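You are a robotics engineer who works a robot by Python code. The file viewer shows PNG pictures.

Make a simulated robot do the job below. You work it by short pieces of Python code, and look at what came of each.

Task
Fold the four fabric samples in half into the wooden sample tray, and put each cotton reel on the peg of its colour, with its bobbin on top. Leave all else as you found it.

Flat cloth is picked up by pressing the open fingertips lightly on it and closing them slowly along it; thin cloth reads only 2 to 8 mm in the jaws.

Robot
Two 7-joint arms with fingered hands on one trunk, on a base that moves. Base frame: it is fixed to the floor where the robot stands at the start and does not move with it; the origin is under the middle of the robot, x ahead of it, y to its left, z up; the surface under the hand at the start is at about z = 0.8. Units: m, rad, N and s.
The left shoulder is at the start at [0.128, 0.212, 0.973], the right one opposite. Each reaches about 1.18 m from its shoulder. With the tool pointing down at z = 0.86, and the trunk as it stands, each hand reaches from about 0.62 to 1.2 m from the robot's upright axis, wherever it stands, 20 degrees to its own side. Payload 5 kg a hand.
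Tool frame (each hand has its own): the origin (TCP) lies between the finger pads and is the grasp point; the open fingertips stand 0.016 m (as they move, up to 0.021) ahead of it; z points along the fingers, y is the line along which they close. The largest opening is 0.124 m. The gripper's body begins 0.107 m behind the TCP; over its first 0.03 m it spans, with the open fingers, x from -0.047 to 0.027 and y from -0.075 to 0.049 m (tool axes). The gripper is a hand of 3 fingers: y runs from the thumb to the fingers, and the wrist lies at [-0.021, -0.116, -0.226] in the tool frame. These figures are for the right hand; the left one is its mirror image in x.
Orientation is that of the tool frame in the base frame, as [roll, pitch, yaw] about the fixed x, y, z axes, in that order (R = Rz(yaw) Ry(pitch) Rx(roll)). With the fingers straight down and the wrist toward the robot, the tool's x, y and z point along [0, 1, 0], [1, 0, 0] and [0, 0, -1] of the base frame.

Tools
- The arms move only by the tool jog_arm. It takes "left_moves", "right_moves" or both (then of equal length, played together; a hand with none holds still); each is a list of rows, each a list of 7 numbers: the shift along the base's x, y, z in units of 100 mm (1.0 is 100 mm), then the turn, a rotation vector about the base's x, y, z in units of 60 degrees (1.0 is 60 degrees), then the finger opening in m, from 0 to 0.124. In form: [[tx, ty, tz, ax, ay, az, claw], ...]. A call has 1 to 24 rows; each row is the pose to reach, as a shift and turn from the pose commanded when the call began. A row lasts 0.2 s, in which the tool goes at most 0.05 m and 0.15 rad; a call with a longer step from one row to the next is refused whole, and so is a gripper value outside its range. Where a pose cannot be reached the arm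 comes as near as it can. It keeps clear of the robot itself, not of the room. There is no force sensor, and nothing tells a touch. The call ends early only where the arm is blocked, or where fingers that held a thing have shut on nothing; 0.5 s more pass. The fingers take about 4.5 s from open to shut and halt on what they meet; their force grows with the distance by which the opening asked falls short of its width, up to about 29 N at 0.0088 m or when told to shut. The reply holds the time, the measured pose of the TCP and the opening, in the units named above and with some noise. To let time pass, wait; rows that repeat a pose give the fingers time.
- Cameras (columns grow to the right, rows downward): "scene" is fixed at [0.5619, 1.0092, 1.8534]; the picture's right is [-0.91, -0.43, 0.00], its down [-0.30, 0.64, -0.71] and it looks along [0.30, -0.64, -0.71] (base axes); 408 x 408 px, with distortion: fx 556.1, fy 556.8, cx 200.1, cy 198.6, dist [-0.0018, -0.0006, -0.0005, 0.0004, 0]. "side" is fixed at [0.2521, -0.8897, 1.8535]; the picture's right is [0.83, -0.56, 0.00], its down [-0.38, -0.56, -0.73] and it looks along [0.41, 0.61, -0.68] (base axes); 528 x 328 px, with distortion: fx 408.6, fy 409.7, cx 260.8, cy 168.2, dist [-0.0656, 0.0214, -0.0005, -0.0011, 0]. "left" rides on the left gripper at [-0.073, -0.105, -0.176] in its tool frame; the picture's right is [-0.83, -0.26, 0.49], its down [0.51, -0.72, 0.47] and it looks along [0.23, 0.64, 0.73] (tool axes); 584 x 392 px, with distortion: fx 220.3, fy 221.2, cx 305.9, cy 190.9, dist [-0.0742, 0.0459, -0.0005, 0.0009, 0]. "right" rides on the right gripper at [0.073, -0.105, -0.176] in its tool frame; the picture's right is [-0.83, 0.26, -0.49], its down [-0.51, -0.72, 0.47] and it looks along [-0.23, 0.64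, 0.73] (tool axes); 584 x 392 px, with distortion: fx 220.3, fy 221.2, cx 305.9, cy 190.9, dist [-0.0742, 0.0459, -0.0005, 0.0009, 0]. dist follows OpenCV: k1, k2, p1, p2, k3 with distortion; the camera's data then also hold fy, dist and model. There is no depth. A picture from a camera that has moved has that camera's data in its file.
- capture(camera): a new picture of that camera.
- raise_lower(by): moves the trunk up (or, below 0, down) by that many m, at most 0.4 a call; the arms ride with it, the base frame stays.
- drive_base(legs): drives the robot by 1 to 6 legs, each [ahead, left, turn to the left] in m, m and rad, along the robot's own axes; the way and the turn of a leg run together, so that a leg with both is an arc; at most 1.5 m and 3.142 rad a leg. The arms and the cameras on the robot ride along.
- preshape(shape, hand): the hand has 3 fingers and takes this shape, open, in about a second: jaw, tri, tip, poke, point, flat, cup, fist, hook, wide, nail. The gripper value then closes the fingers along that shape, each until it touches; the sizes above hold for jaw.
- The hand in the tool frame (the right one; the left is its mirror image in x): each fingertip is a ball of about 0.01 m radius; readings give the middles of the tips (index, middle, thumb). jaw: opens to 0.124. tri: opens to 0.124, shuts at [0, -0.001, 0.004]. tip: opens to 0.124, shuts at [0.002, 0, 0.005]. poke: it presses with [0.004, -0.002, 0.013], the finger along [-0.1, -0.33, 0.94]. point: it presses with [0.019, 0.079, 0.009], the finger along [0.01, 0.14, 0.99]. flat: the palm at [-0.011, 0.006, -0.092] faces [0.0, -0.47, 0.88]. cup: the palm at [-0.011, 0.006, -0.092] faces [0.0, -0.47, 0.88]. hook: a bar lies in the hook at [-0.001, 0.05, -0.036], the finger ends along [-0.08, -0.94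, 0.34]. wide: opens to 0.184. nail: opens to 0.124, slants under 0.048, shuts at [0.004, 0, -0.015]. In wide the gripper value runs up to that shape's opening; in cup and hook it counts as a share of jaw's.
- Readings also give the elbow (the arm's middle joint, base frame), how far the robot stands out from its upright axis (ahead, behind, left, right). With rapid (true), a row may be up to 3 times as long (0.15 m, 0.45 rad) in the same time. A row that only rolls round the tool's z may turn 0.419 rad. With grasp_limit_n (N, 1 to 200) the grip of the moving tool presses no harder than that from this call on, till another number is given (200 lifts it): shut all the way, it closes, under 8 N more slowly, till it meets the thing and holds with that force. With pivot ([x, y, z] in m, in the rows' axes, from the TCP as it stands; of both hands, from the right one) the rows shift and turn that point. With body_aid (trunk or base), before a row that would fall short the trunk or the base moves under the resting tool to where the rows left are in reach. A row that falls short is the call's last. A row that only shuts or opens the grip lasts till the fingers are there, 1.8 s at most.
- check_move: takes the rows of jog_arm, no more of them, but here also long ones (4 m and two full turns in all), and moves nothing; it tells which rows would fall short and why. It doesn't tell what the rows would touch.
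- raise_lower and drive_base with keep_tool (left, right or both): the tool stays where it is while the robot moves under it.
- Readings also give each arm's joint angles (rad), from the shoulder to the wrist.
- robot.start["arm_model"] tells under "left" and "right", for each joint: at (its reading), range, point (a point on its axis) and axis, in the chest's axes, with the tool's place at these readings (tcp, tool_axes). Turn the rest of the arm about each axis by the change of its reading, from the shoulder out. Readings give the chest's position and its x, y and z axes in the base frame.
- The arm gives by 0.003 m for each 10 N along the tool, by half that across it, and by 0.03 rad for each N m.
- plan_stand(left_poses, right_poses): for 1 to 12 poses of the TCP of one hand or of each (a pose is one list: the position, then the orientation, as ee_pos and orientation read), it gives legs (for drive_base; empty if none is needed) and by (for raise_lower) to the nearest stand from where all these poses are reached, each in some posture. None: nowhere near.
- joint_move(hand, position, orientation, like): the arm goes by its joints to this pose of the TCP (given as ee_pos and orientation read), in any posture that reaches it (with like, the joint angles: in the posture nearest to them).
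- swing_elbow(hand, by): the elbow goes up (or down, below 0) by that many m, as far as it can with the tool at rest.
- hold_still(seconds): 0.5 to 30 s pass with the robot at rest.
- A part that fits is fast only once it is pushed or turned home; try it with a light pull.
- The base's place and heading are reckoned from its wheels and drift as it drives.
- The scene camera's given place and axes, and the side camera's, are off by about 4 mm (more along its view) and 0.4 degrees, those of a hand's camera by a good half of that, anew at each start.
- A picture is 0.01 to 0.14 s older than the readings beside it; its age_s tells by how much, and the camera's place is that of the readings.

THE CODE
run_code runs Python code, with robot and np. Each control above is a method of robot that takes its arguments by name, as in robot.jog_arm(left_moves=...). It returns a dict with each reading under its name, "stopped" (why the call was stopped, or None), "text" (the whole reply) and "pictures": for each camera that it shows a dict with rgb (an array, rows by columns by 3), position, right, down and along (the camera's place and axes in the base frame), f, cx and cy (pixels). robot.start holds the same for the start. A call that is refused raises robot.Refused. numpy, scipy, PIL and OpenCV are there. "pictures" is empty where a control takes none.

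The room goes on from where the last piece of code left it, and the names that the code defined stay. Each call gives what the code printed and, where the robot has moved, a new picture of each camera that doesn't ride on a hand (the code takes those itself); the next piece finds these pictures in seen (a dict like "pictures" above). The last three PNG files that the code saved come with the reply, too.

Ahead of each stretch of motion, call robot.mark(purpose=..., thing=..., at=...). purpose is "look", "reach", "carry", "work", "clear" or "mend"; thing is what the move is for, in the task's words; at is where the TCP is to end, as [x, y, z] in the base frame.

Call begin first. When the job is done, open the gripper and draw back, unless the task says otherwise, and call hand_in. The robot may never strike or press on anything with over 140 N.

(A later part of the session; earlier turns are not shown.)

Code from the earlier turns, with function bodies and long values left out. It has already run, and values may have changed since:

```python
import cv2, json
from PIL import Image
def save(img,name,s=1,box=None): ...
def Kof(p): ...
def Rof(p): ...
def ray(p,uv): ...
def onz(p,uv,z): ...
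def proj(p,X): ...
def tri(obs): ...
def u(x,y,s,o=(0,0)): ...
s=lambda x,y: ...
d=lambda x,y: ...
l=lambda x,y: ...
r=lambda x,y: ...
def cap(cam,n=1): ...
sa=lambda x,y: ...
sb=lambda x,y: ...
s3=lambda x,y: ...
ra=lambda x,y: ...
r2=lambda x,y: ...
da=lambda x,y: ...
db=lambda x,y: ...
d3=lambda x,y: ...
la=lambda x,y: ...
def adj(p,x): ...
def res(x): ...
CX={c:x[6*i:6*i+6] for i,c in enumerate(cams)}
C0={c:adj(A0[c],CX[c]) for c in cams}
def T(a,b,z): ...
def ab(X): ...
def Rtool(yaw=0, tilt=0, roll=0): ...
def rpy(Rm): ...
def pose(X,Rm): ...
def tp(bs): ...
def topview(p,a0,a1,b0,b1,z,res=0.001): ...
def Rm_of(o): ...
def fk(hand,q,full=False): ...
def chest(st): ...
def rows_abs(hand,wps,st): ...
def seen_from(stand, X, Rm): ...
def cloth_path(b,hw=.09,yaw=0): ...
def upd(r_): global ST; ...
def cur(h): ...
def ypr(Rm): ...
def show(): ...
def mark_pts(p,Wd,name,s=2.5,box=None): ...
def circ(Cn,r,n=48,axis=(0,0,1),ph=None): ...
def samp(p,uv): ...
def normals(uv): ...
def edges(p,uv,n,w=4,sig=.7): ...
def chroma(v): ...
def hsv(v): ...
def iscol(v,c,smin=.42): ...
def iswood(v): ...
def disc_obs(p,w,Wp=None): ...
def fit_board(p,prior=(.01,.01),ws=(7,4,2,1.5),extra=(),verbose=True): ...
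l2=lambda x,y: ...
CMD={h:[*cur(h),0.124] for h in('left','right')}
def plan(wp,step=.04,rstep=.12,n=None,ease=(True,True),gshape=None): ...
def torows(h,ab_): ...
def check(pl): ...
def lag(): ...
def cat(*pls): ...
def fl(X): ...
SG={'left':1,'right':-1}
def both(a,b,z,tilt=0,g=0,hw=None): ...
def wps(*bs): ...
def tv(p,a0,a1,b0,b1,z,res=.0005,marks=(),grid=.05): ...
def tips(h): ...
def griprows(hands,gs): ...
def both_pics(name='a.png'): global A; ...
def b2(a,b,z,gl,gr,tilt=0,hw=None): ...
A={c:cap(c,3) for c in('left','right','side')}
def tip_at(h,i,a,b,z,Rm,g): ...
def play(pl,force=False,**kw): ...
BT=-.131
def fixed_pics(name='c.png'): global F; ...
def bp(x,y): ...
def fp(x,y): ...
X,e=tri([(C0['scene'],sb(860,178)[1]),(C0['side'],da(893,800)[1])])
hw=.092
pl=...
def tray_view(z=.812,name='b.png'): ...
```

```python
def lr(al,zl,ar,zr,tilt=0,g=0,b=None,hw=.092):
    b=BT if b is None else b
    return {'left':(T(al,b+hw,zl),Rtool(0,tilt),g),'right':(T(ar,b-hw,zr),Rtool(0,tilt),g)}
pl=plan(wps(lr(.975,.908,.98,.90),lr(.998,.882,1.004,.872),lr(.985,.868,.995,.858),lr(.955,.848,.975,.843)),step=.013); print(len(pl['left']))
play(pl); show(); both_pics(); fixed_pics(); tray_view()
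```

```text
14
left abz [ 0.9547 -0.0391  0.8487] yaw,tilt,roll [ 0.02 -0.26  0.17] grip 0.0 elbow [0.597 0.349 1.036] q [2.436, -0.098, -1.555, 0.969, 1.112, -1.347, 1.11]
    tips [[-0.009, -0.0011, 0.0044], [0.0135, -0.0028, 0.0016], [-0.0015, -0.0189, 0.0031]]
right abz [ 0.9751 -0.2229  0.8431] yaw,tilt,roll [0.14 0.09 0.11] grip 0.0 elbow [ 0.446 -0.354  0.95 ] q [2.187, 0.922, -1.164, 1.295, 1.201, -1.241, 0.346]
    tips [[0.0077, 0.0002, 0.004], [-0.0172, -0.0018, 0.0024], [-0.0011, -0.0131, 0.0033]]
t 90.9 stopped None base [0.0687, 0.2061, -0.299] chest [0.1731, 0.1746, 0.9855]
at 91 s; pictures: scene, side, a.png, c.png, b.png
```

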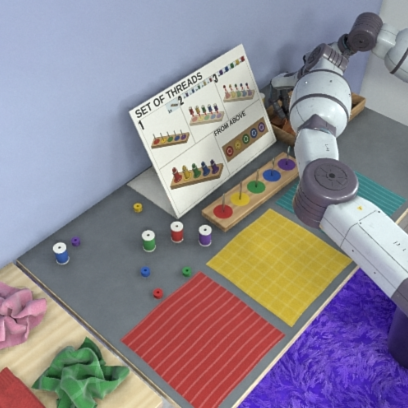

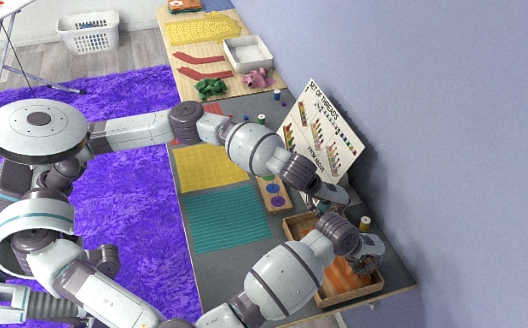

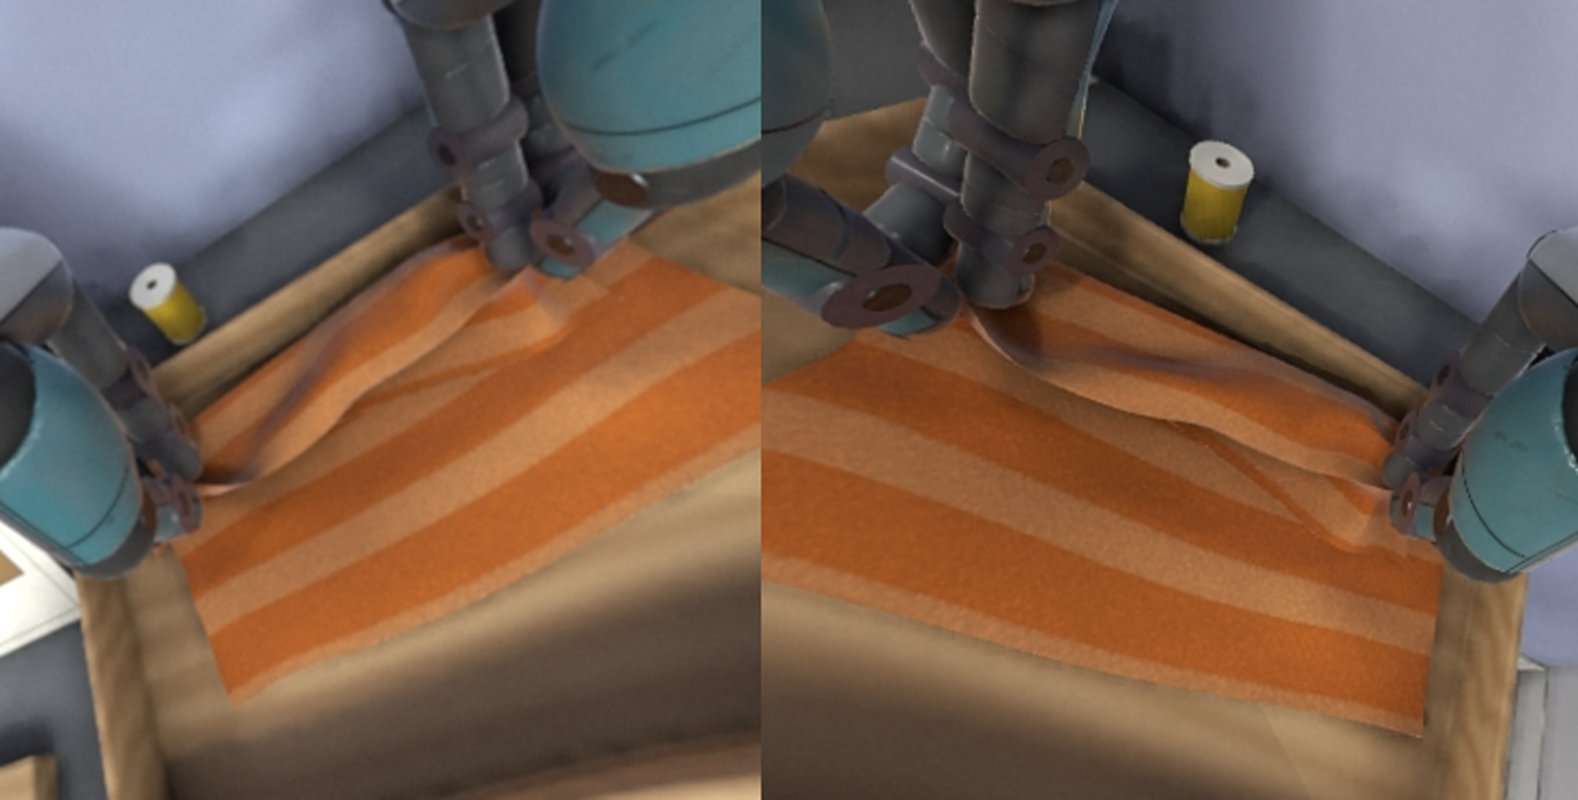

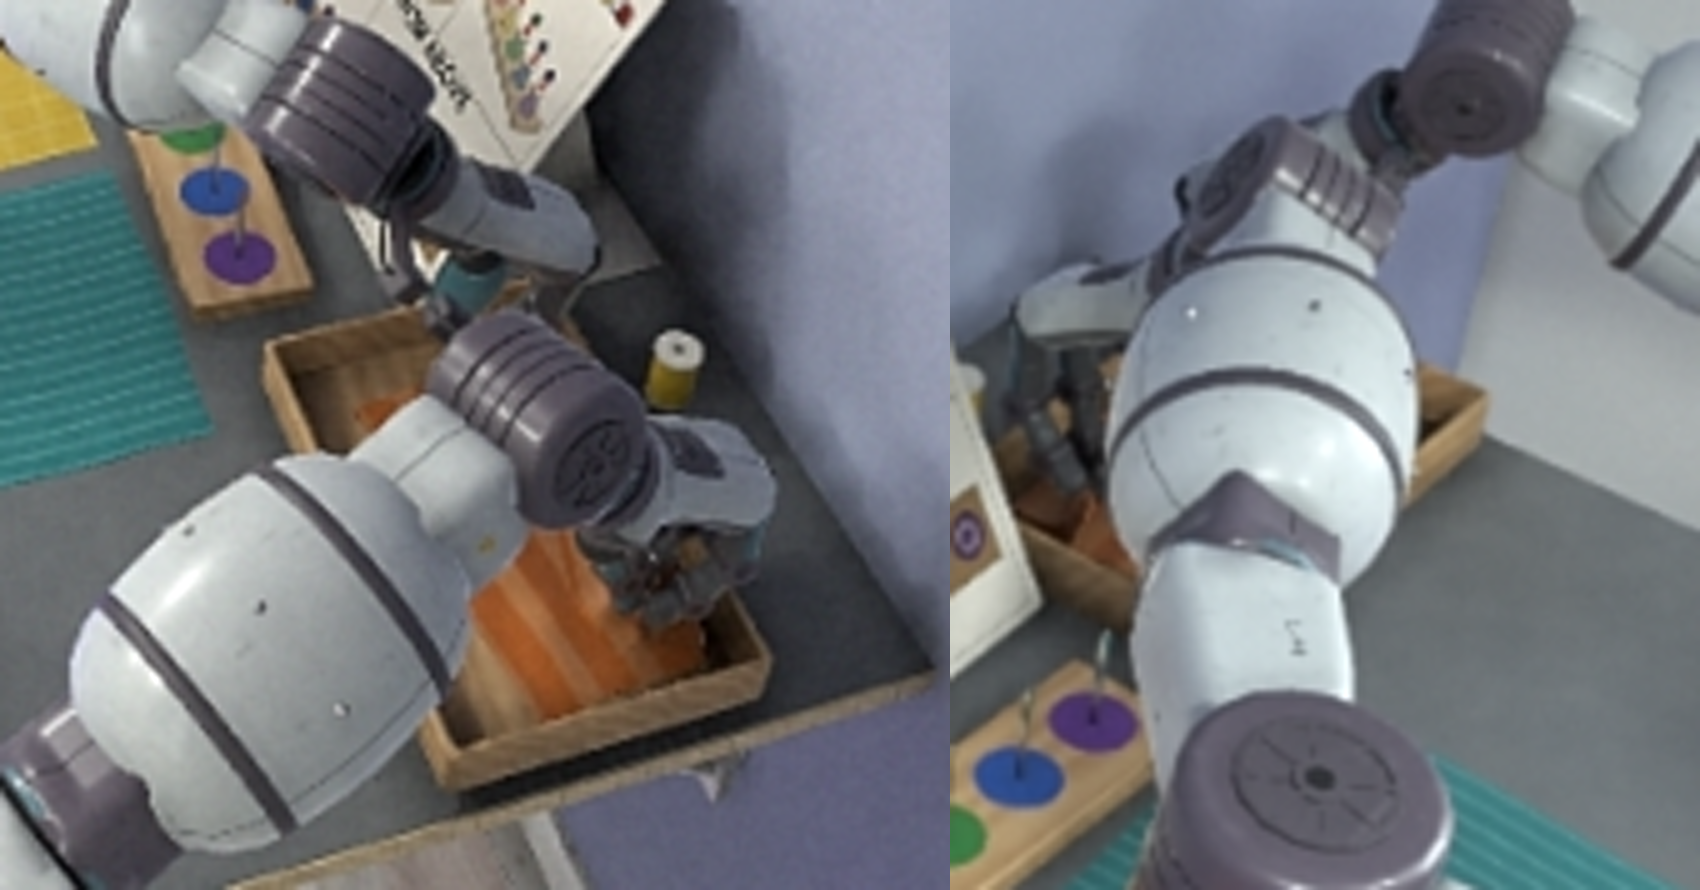

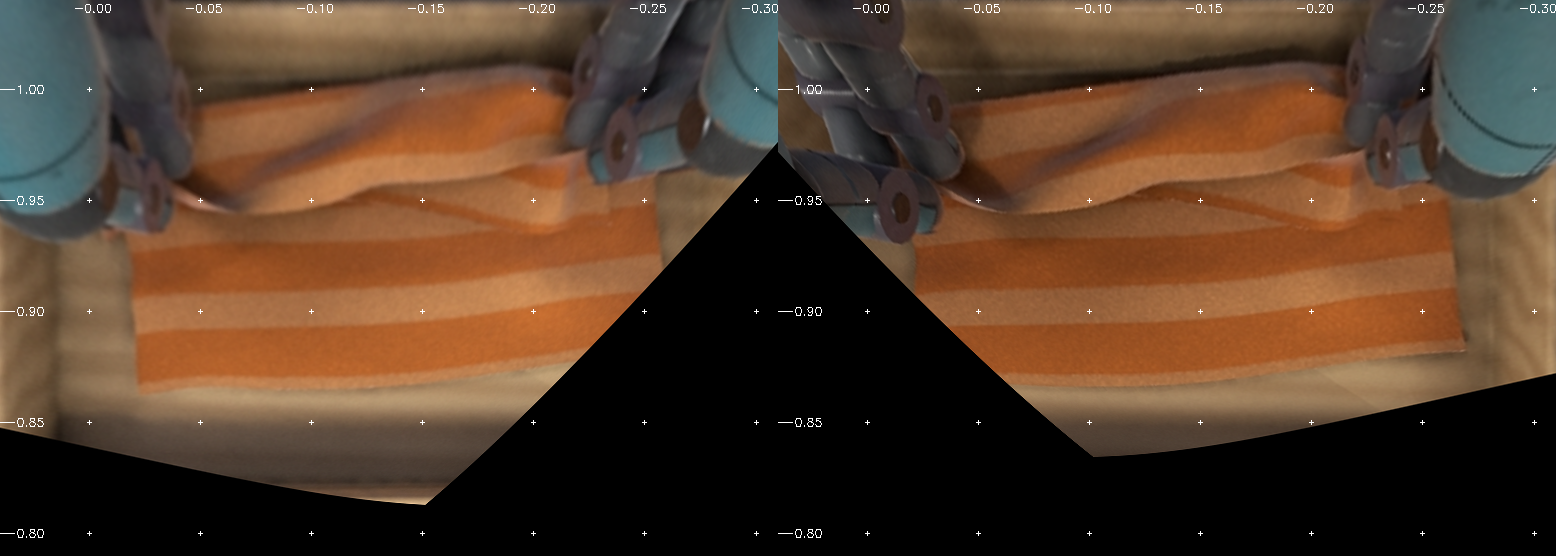

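```python
pl=plan(wps(lr(.953,.868,.968,.864,hw=.093),lr(.948,.884,.960,.880,hw=.094)),step=.012); print(len(pl['left']))
play(pl); show(); both_pics(); tray_view()
```

```text
6
left abz [ 0.9475 -0.0372  0.8851] yaw,tilt,roll [ 0.02 -0.26  0.29] grip 0.0 elbow [0.594 0.353 1.054] q [2.471, -0.091, -1.524, 0.977, 1.127, -1.389, 1.094]
    tips [[-0.009, -0.0011, 0.0044], [0.0135, -0.0028, 0.0016], [-0.0015, -0.0189, 0.0031]]
right abz [ 0.9599 -0.2249  0.8806] yaw,tilt,roll [0.14 0.21 0.23] grip 0.0 elbow [ 0.439 -0.36   0.966] q [2.236, 0.942, -1.162, 1.326, 1.223, -1.292, 0.351]
    tips [[0.0077, 0.0002, 0.004], [-0.0172, -0.0018, 0.0024], [-0.0011, -0.0131, 0.0033]]
t 92.5 stopped None base [0.0687, 0.2061, -0.299] chest [0.173, 0.1747, 0.9854]
at 93 s; pictures: scene, side, a.png, b.png
```

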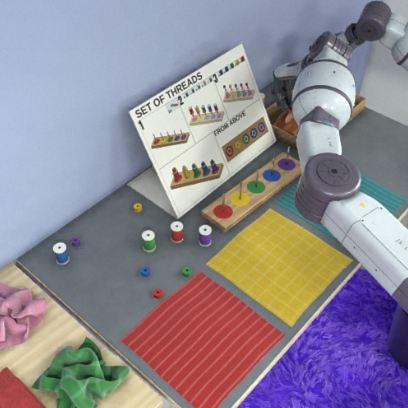

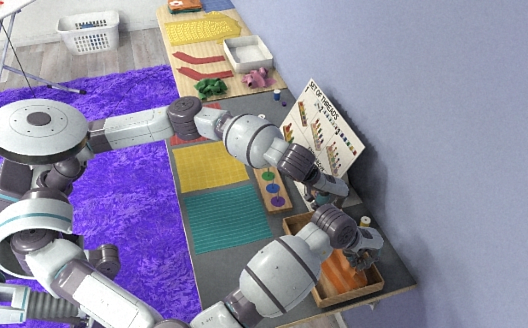

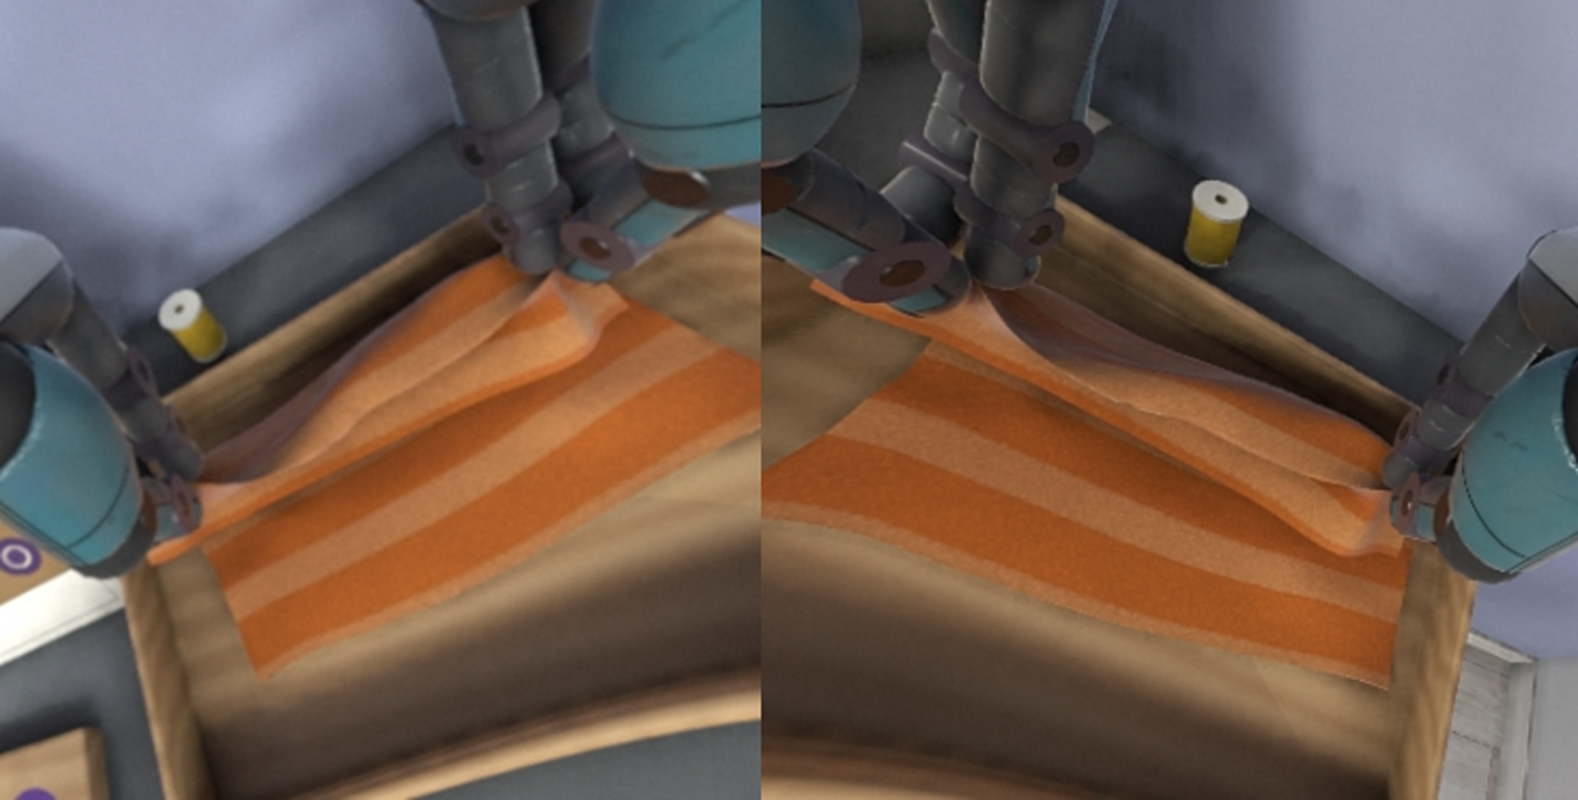

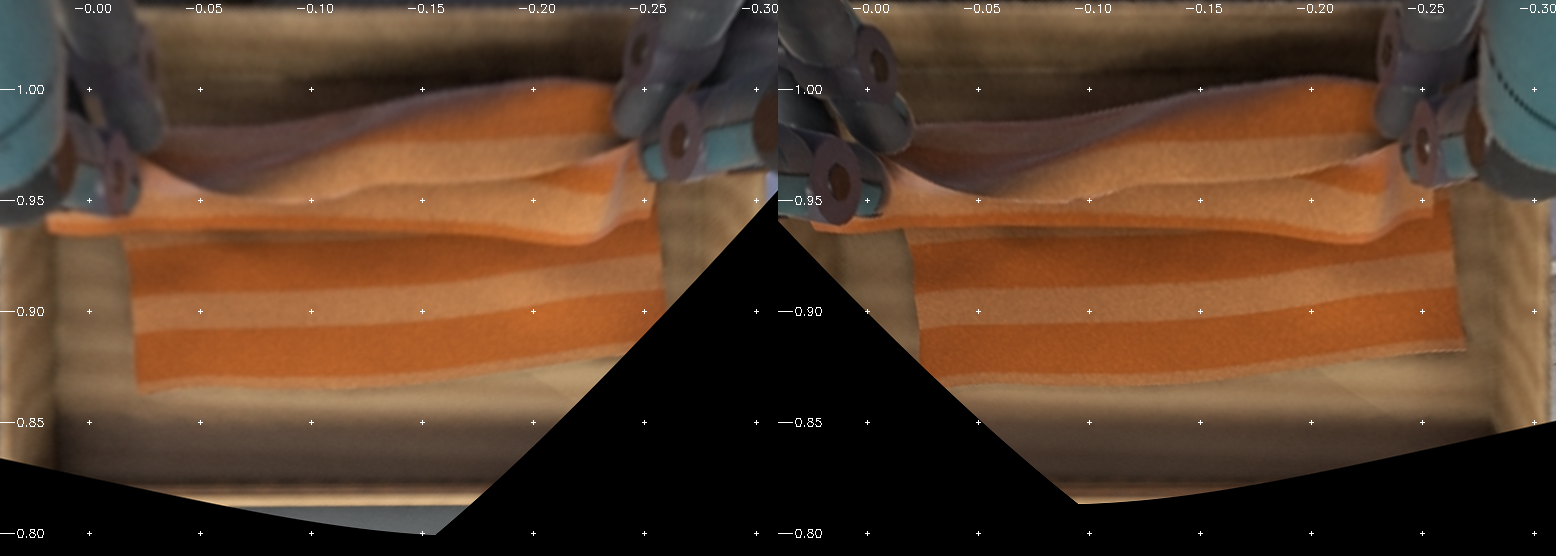

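```python
pl=plan(wps(lr(.968,.858,.979,.856,hw=.094),lr(.967,.84,.978,.84,hw=.094),lr(.962,.8245,.974,.8245,.7,hw=.094)),step=.011); print(len(pl['left']))
play(pl); show(); print(lag()); both_pics(); tray_view()
```

```text
8
left abz [ 0.9611 -0.0373  0.825 ] yaw,tilt,roll [0.02 0.21 0.29] grip 0.0 elbow [0.598 0.351 1.027] q [2.419, -0.094, -1.585, 0.967, 1.101, -1.311, 1.124]
    tips [[-0.009, -0.0011, 0.0044], [0.0135, -0.0028, 0.0016], [-0.0015, -0.0189, 0.0031]]
right abz [ 0.9747 -0.2257  0.8245] yaw,tilt,roll [0.08 0.78 0.  ] grip 0.0 elbow [ 0.44  -0.359  0.945] q [2.171, 0.937, -1.185, 1.312, 1.199, -1.197, 0.356]
    tips [[0.0077, 0.0002, 0.004], [-0.0172, -0.0018, 0.0024], [-0.0011, -0.0131, 0.0033]]
t 94.8 stopped None base [0.0687, 0.206, -0.299] chest [0.1731, 0.1746, 0.9855]
{'left': array([-0.9, -0.3,  0.5]), 'right': array([ 0.7, -0.7,  0. ])}
at 95 s; pictures: scene, side, a.png, b.png
```

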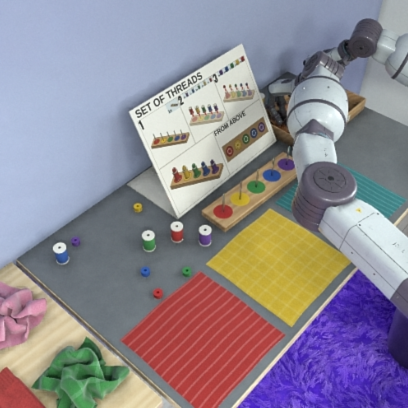

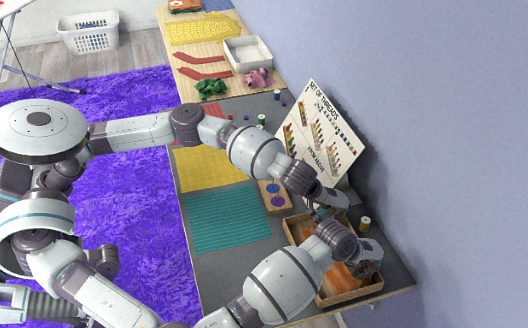

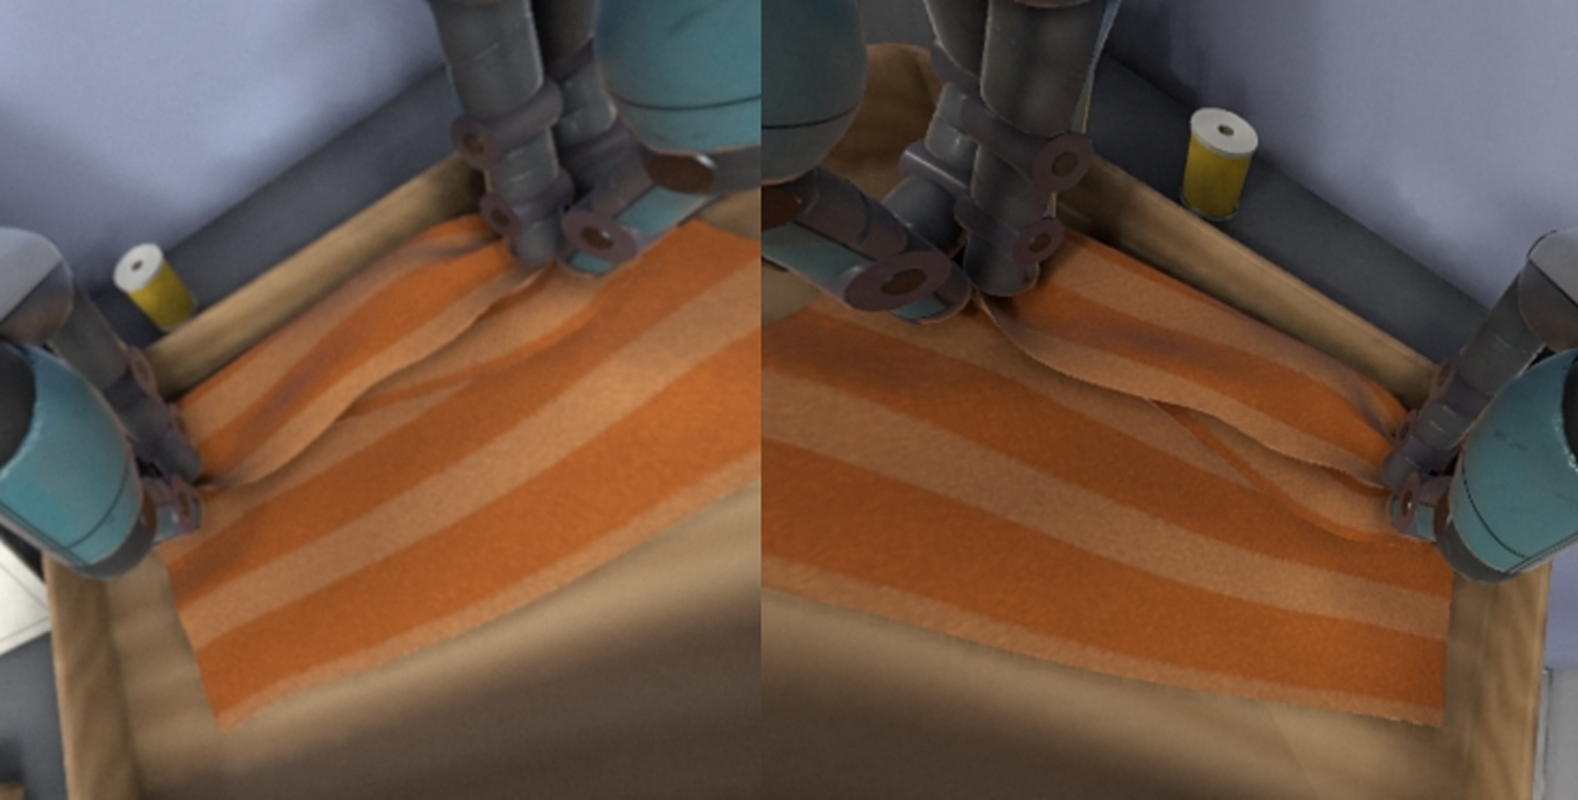

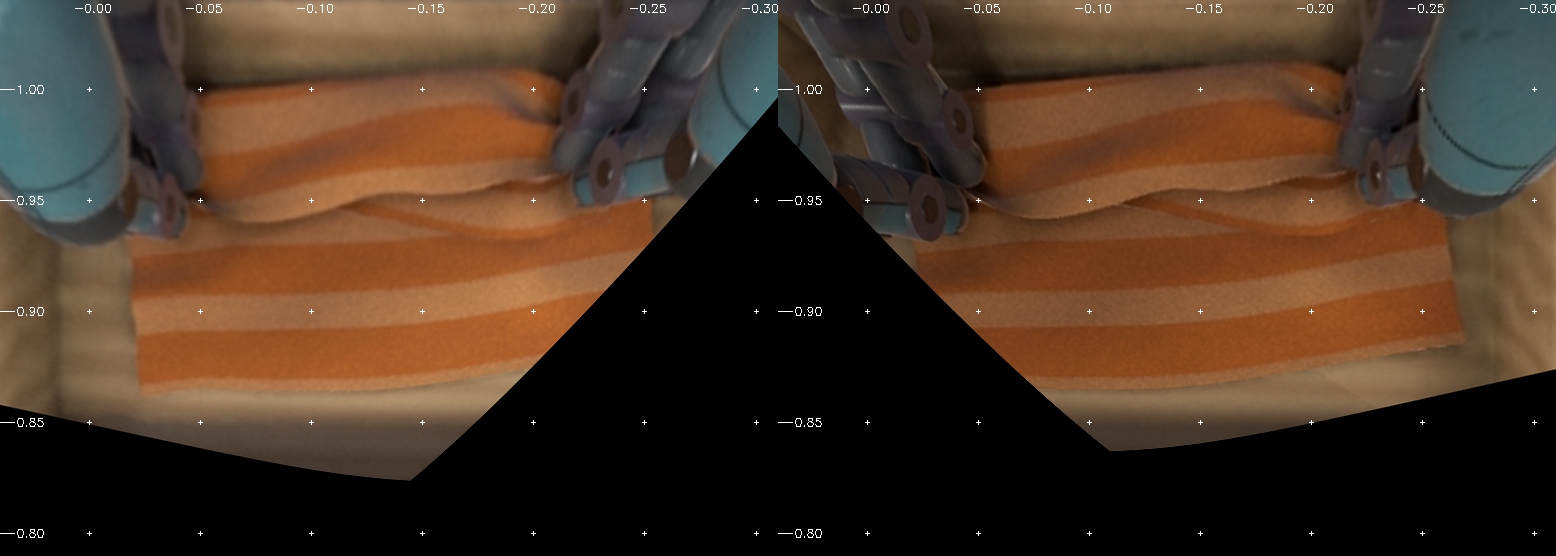

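```python
zc=.8222
def rowsof(*bs): return {h:[b[h] for b in bs] for h in SG}
pl=rowsof(lr(.962,zc,.974,zc,1.5,0,hw=.094)); play(pl,force=True); print(lag())
rows=[lr(.962-d_,zc,.974-d_,zc,1.5,.022,hw=.094) for d_ in (.0005,.001,.003,.006,.009,.012,.015,.018,.021)]
play(rowsof(*rows),force=True); show(); print(lag()); both_pics(); tray_view()
```

```text
{'left': array([-0.6,  0.1,  1.4]), 'right': array([-0. , -0.6,  0.5])}
left abz [ 0.9407 -0.0367  0.8232] yaw,tilt,roll [0.02 1.29 0.23] grip 0.0213 elbow [0.601 0.368 1.027] q [2.417, -0.056, -1.587, 1.079, 1.066, -1.335, 1.197]
    tips [[-0.0078, 0.0211, 0.0045], [0.0144, 0.0209, 0.0051], [-0.0007, -0.0218, 0.004]]
right abz [ 0.9533 -0.2251  0.8233] yaw,tilt,roll [0.19 1.58 0.  ] grip 0.0217 elbow [ 0.42  -0.374  0.941] q [2.147, 0.988, -1.173, 1.401, 1.187, -1.194, 0.398]
    tips [[0.008, 0.0205, 0.0046], [-0.0148, 0.0207, 0.005], [-0.0002, -0.0222, 0.0031]]
t 101.1 stopped None base [0.0687, 0.2061, -0.299] chest [0.1728, 0.1748, 0.9855]
{'left': array([-0.3,  0.3,  1. ]), 'right': array([ 0.3, -0.1,  1.1])}
at 101 s; pictures: scene, side, a.png, b.png
```

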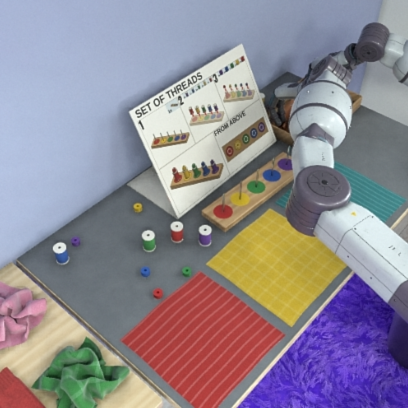

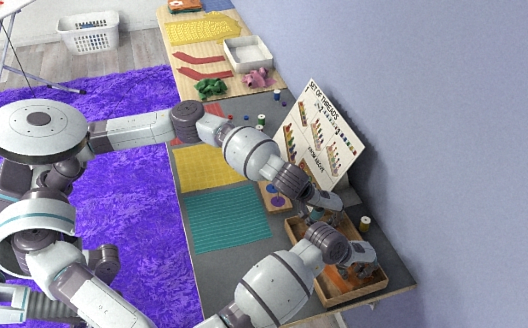

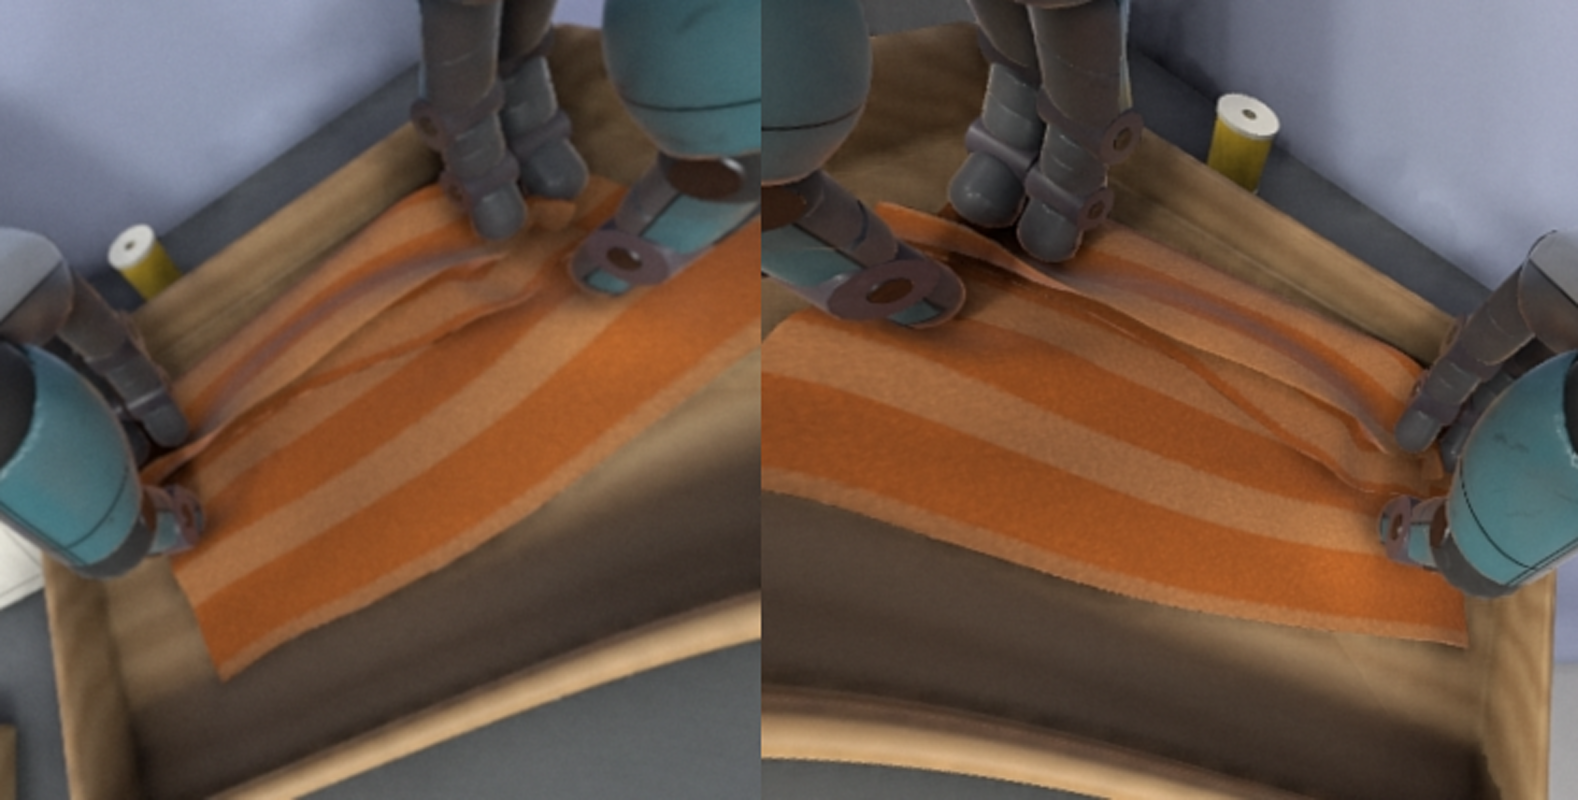

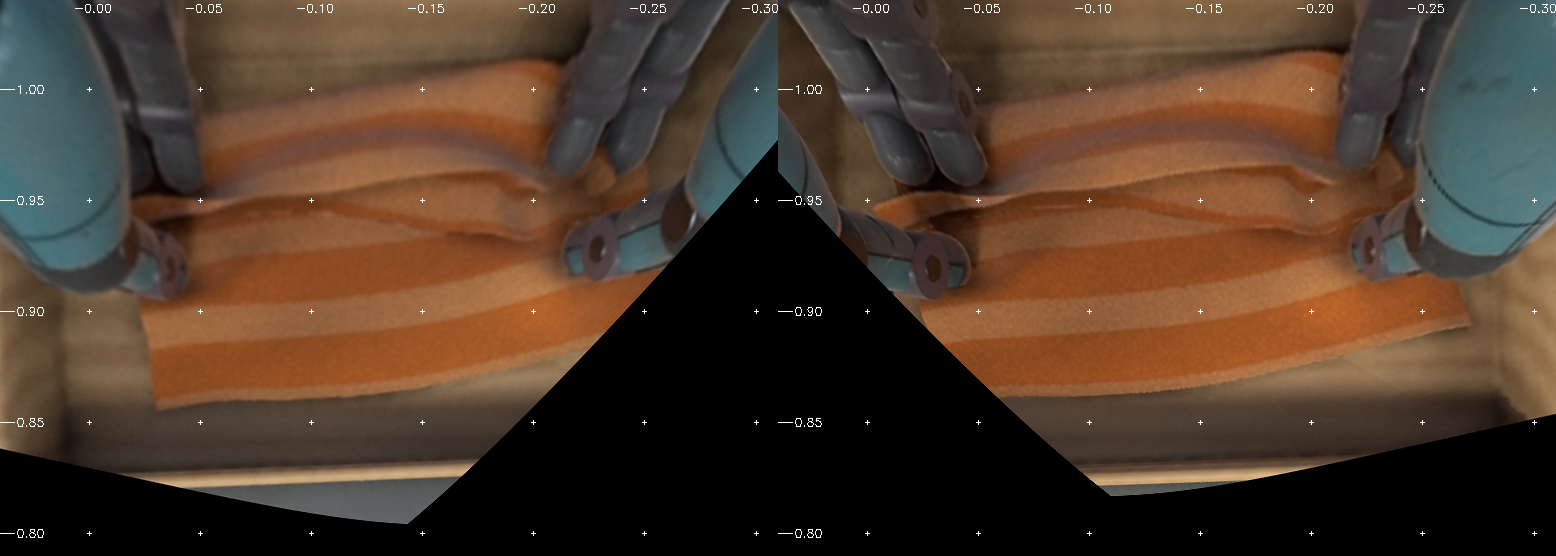

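```python
robot.mark(purpose='mend',thing='orange fabric sample',at=fl(T(.915,-.235,.823)))
pl=plan(wps(lr(.939,.842,.951,.842,1,.026,hw=.094),lr(.90,.86,.912,.86,1,.036,b=-.14,hw=.092)),n=6)
play(pl); show(); both_pics(); tray_view(); fixed_pics()
```

```text
left abz [ 0.8997 -0.048   0.8602] yaw,tilt,roll [0.02 1.29 0.23] grip 0.0347 elbow [0.598 0.376 1.051] q [2.468, -0.042, -1.564, 1.185, 1.091, -1.414, 1.26]
    tips [[-0.0089, 0.0264, 0.005], [0.0145, 0.0269, 0.0042], [0.0006, -0.0283, 0.0039]]
right abz [ 0.9128 -0.2322  0.8602] yaw,tilt,roll [0.08 0.89 0.06] grip 0.035 elbow [ 0.394 -0.393  0.952] q [2.168, 1.058, -1.138, 1.503, 1.216, -1.272, 0.417]
    tips [[0.0085, 0.0274, 0.005], [-0.0148, 0.0275, 0.005], [0.0009, -0.0288, 0.0031]]
t 102.8 stopped None base [0.0687, 0.2061, -0.299] chest [0.1731, 0.1746, 0.9852]
at 103 s; pictures: scene, side, a.png, b.png, c.png
```

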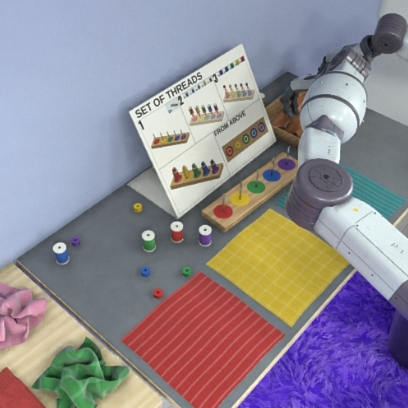

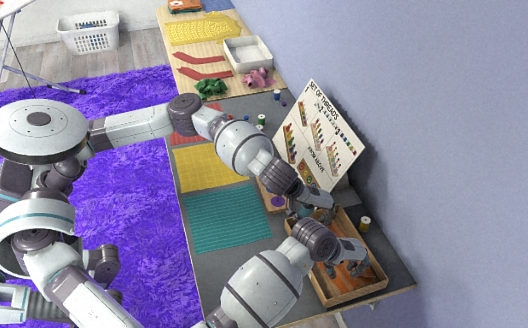

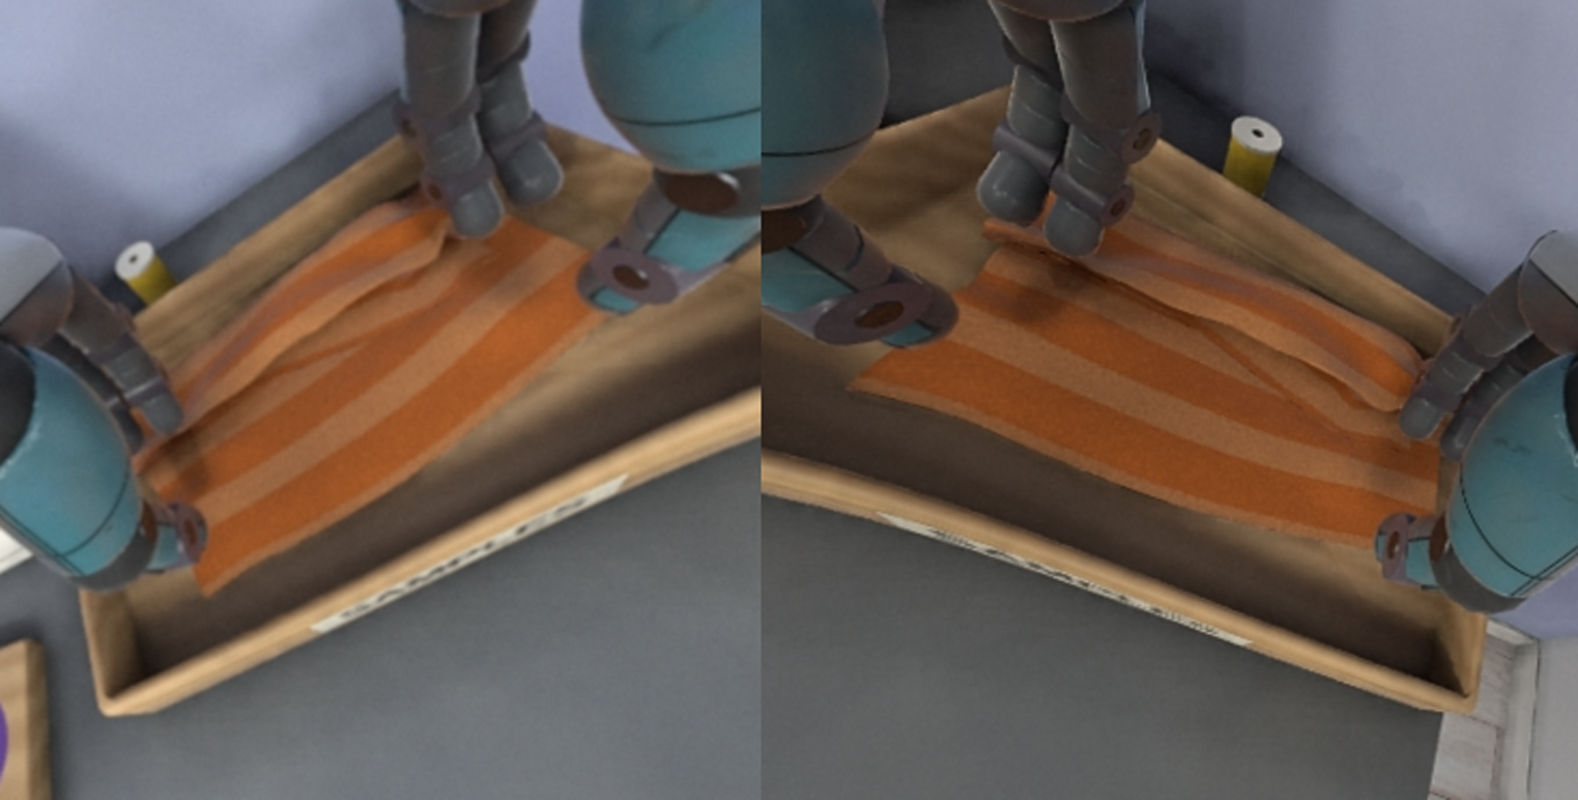

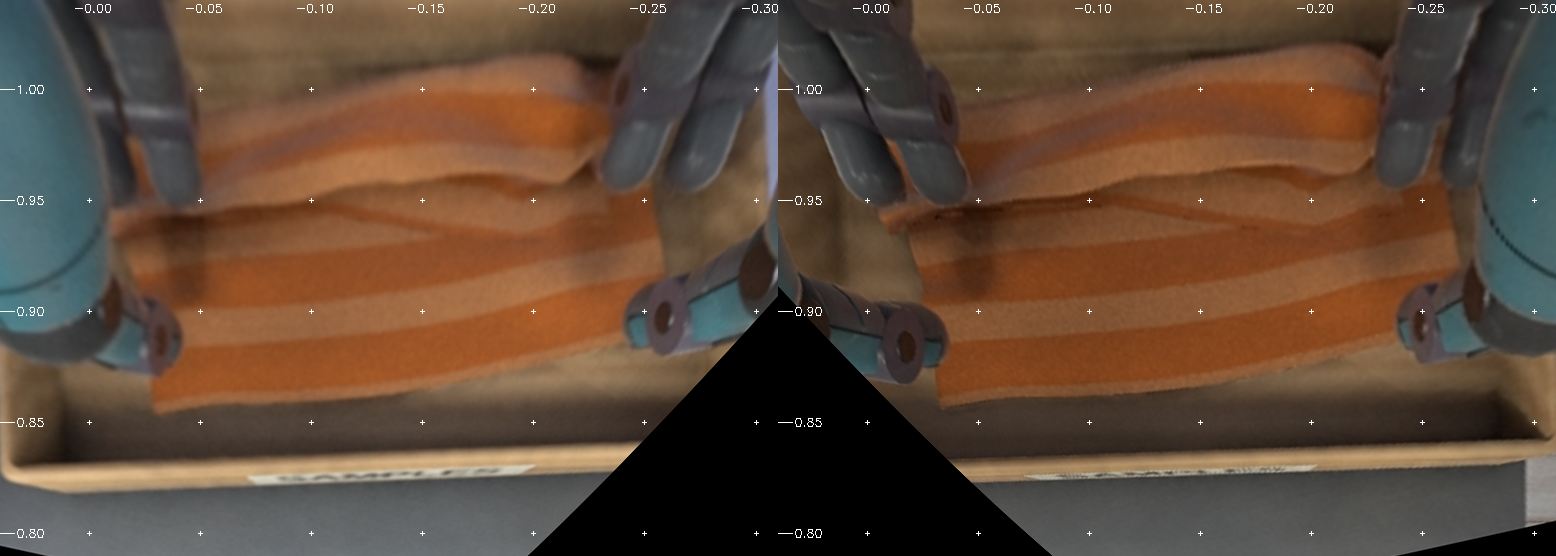

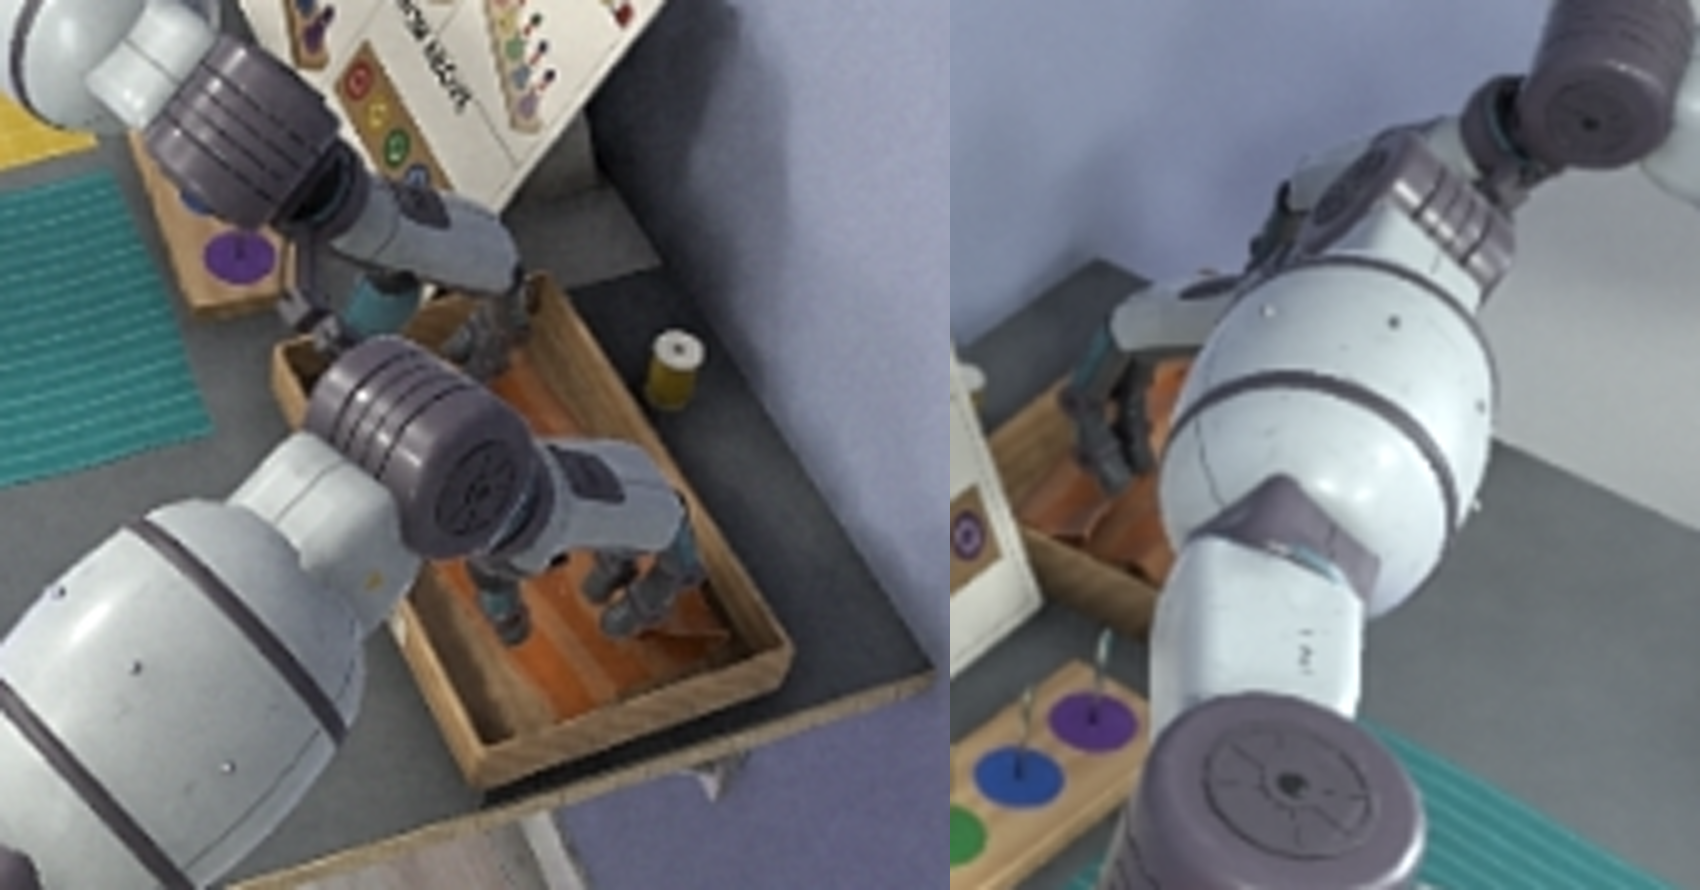

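```python
R1=Rtool(0,1.3)
def th(h,a,b,z,g,Rm=R1):
    X,Rm,g=tip_at(h,2,a,b,0,Rm,g); X=X.copy(); X[2]=z; return (X,Rm,g)
pl=plan({'left':[th('left',.867,-.058,.835,.038),th('left',.867,-.058,.8205,.038)],'right':[th('right',.887,-.237,.835,.029),th('right',.887,-.237,.8205,.029)]},n=6)
play(pl); show(); print(lag()); both_pics()
```

```text
left abz [ 0.8963 -0.0581  0.822 ] yaw,tilt,roll [0.02 1.18 0.17] grip 0.0374 elbow [0.601 0.369 1.029] q [2.419, -0.054, -1.583, 1.192, 1.049, -1.396, 1.292]
    tips [[-0.0092, 0.028, 0.0049], [0.0152, 0.0285, 0.0048], [0.0003, -0.0306, 0.0036]]
right abz [ 0.9124 -0.2367  0.8212] yaw,tilt,roll [0.08 1.18 0.4 ] grip 0.028 elbow [ 0.384 -0.399  0.941] q [2.119, 1.077, -1.161, 1.515, 1.206, -1.201, 0.429]
    tips [[0.0081, 0.0243, 0.0048], [-0.0142, 0.0246, 0.005], [-0.0001, -0.0251, 0.0035]]
t 104.4 stopped None base [0.0687, 0.2061, -0.299] chest [0.1727, 0.1746, 0.9863]
{'left': array([-0.7, -0.1,  1.5]), 'right': array([-0. ,  0.3,  0.7])}
at 104 s; pictures: scene, side, a.png
```

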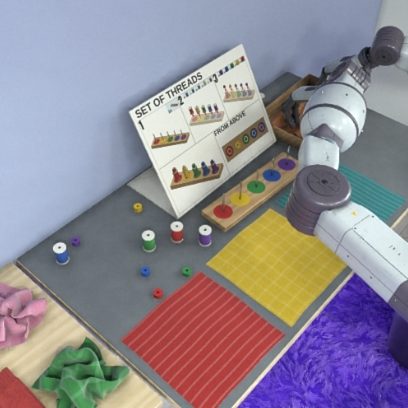

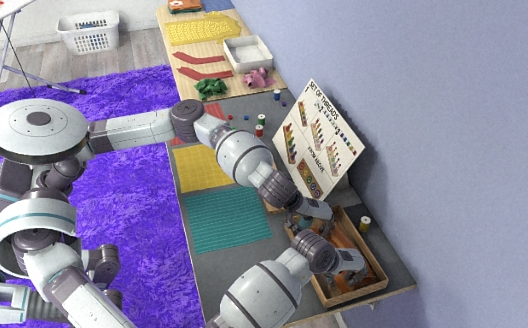

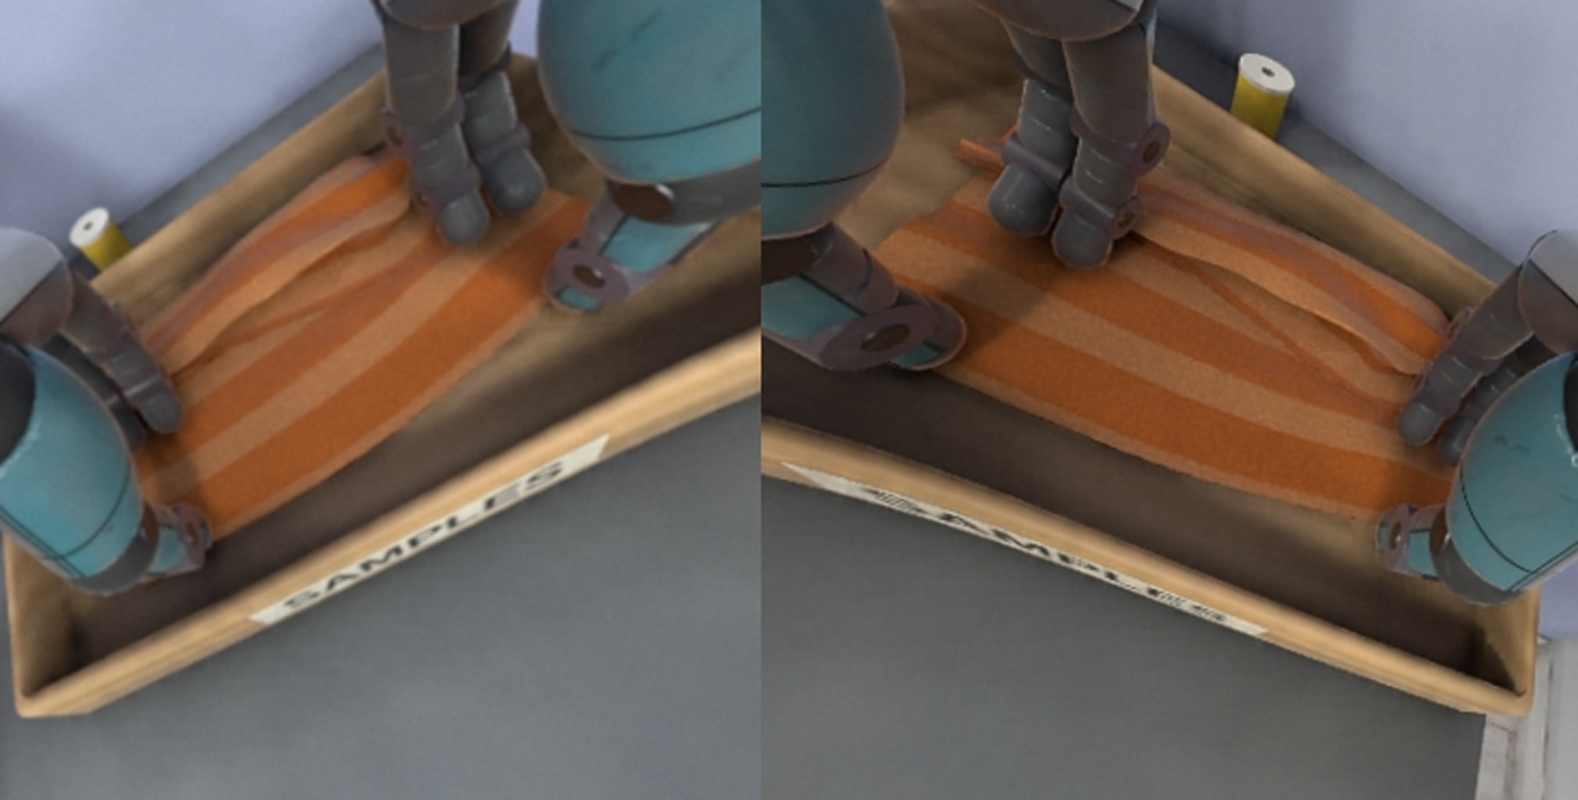

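```python
X=CMD['right'][0].copy(); X[2]-=.0006
pl={'left':[tuple(CMD['left']),(CMD['left'][0],CMD['left'][1],0.)],'right':[(X,CMD['right'][1],.029),(X,CMD['right'][1],0.)]}
play(pl,force=True); show(); print(lag()); both_pics()
```

```text
left abz [ 0.8959 -0.0583  0.8219] yaw,tilt,roll [0.02 1.18 0.17] grip 0.0 elbow [0.601 0.369 1.029] q [2.419, -0.056, -1.583, 1.192, 1.049, -1.396, 1.293]
    tips [[-0.0104, 0.0036, 0.006], [0.0162, -0.0034, 0.0014], [0.0013, -0.0036, 0.003]]
right abz [ 0.9126 -0.2369  0.8202] yaw,tilt,roll [0.08 1.18 0.4 ] grip 0.0 elbow [ 0.384 -0.398  0.94 ] q [2.117, 1.077, -1.161, 1.515, 1.206, -1.199, 0.429]
    tips [[0.0085, 0.0027, 0.0043], [-0.0159, -0.0002, 0.0035], [-0.0018, -0.0065, 0.0026]]
t 107.0 stopped None base [0.0687, 0.2061, -0.299] chest [0.1727, 0.1746, 0.9862]
{'left': array([-1. , -0.3,  1.4]), 'right': array([0.2, 0.1, 0.3])}
at 107 s; pictures: scene, side, a.png
```

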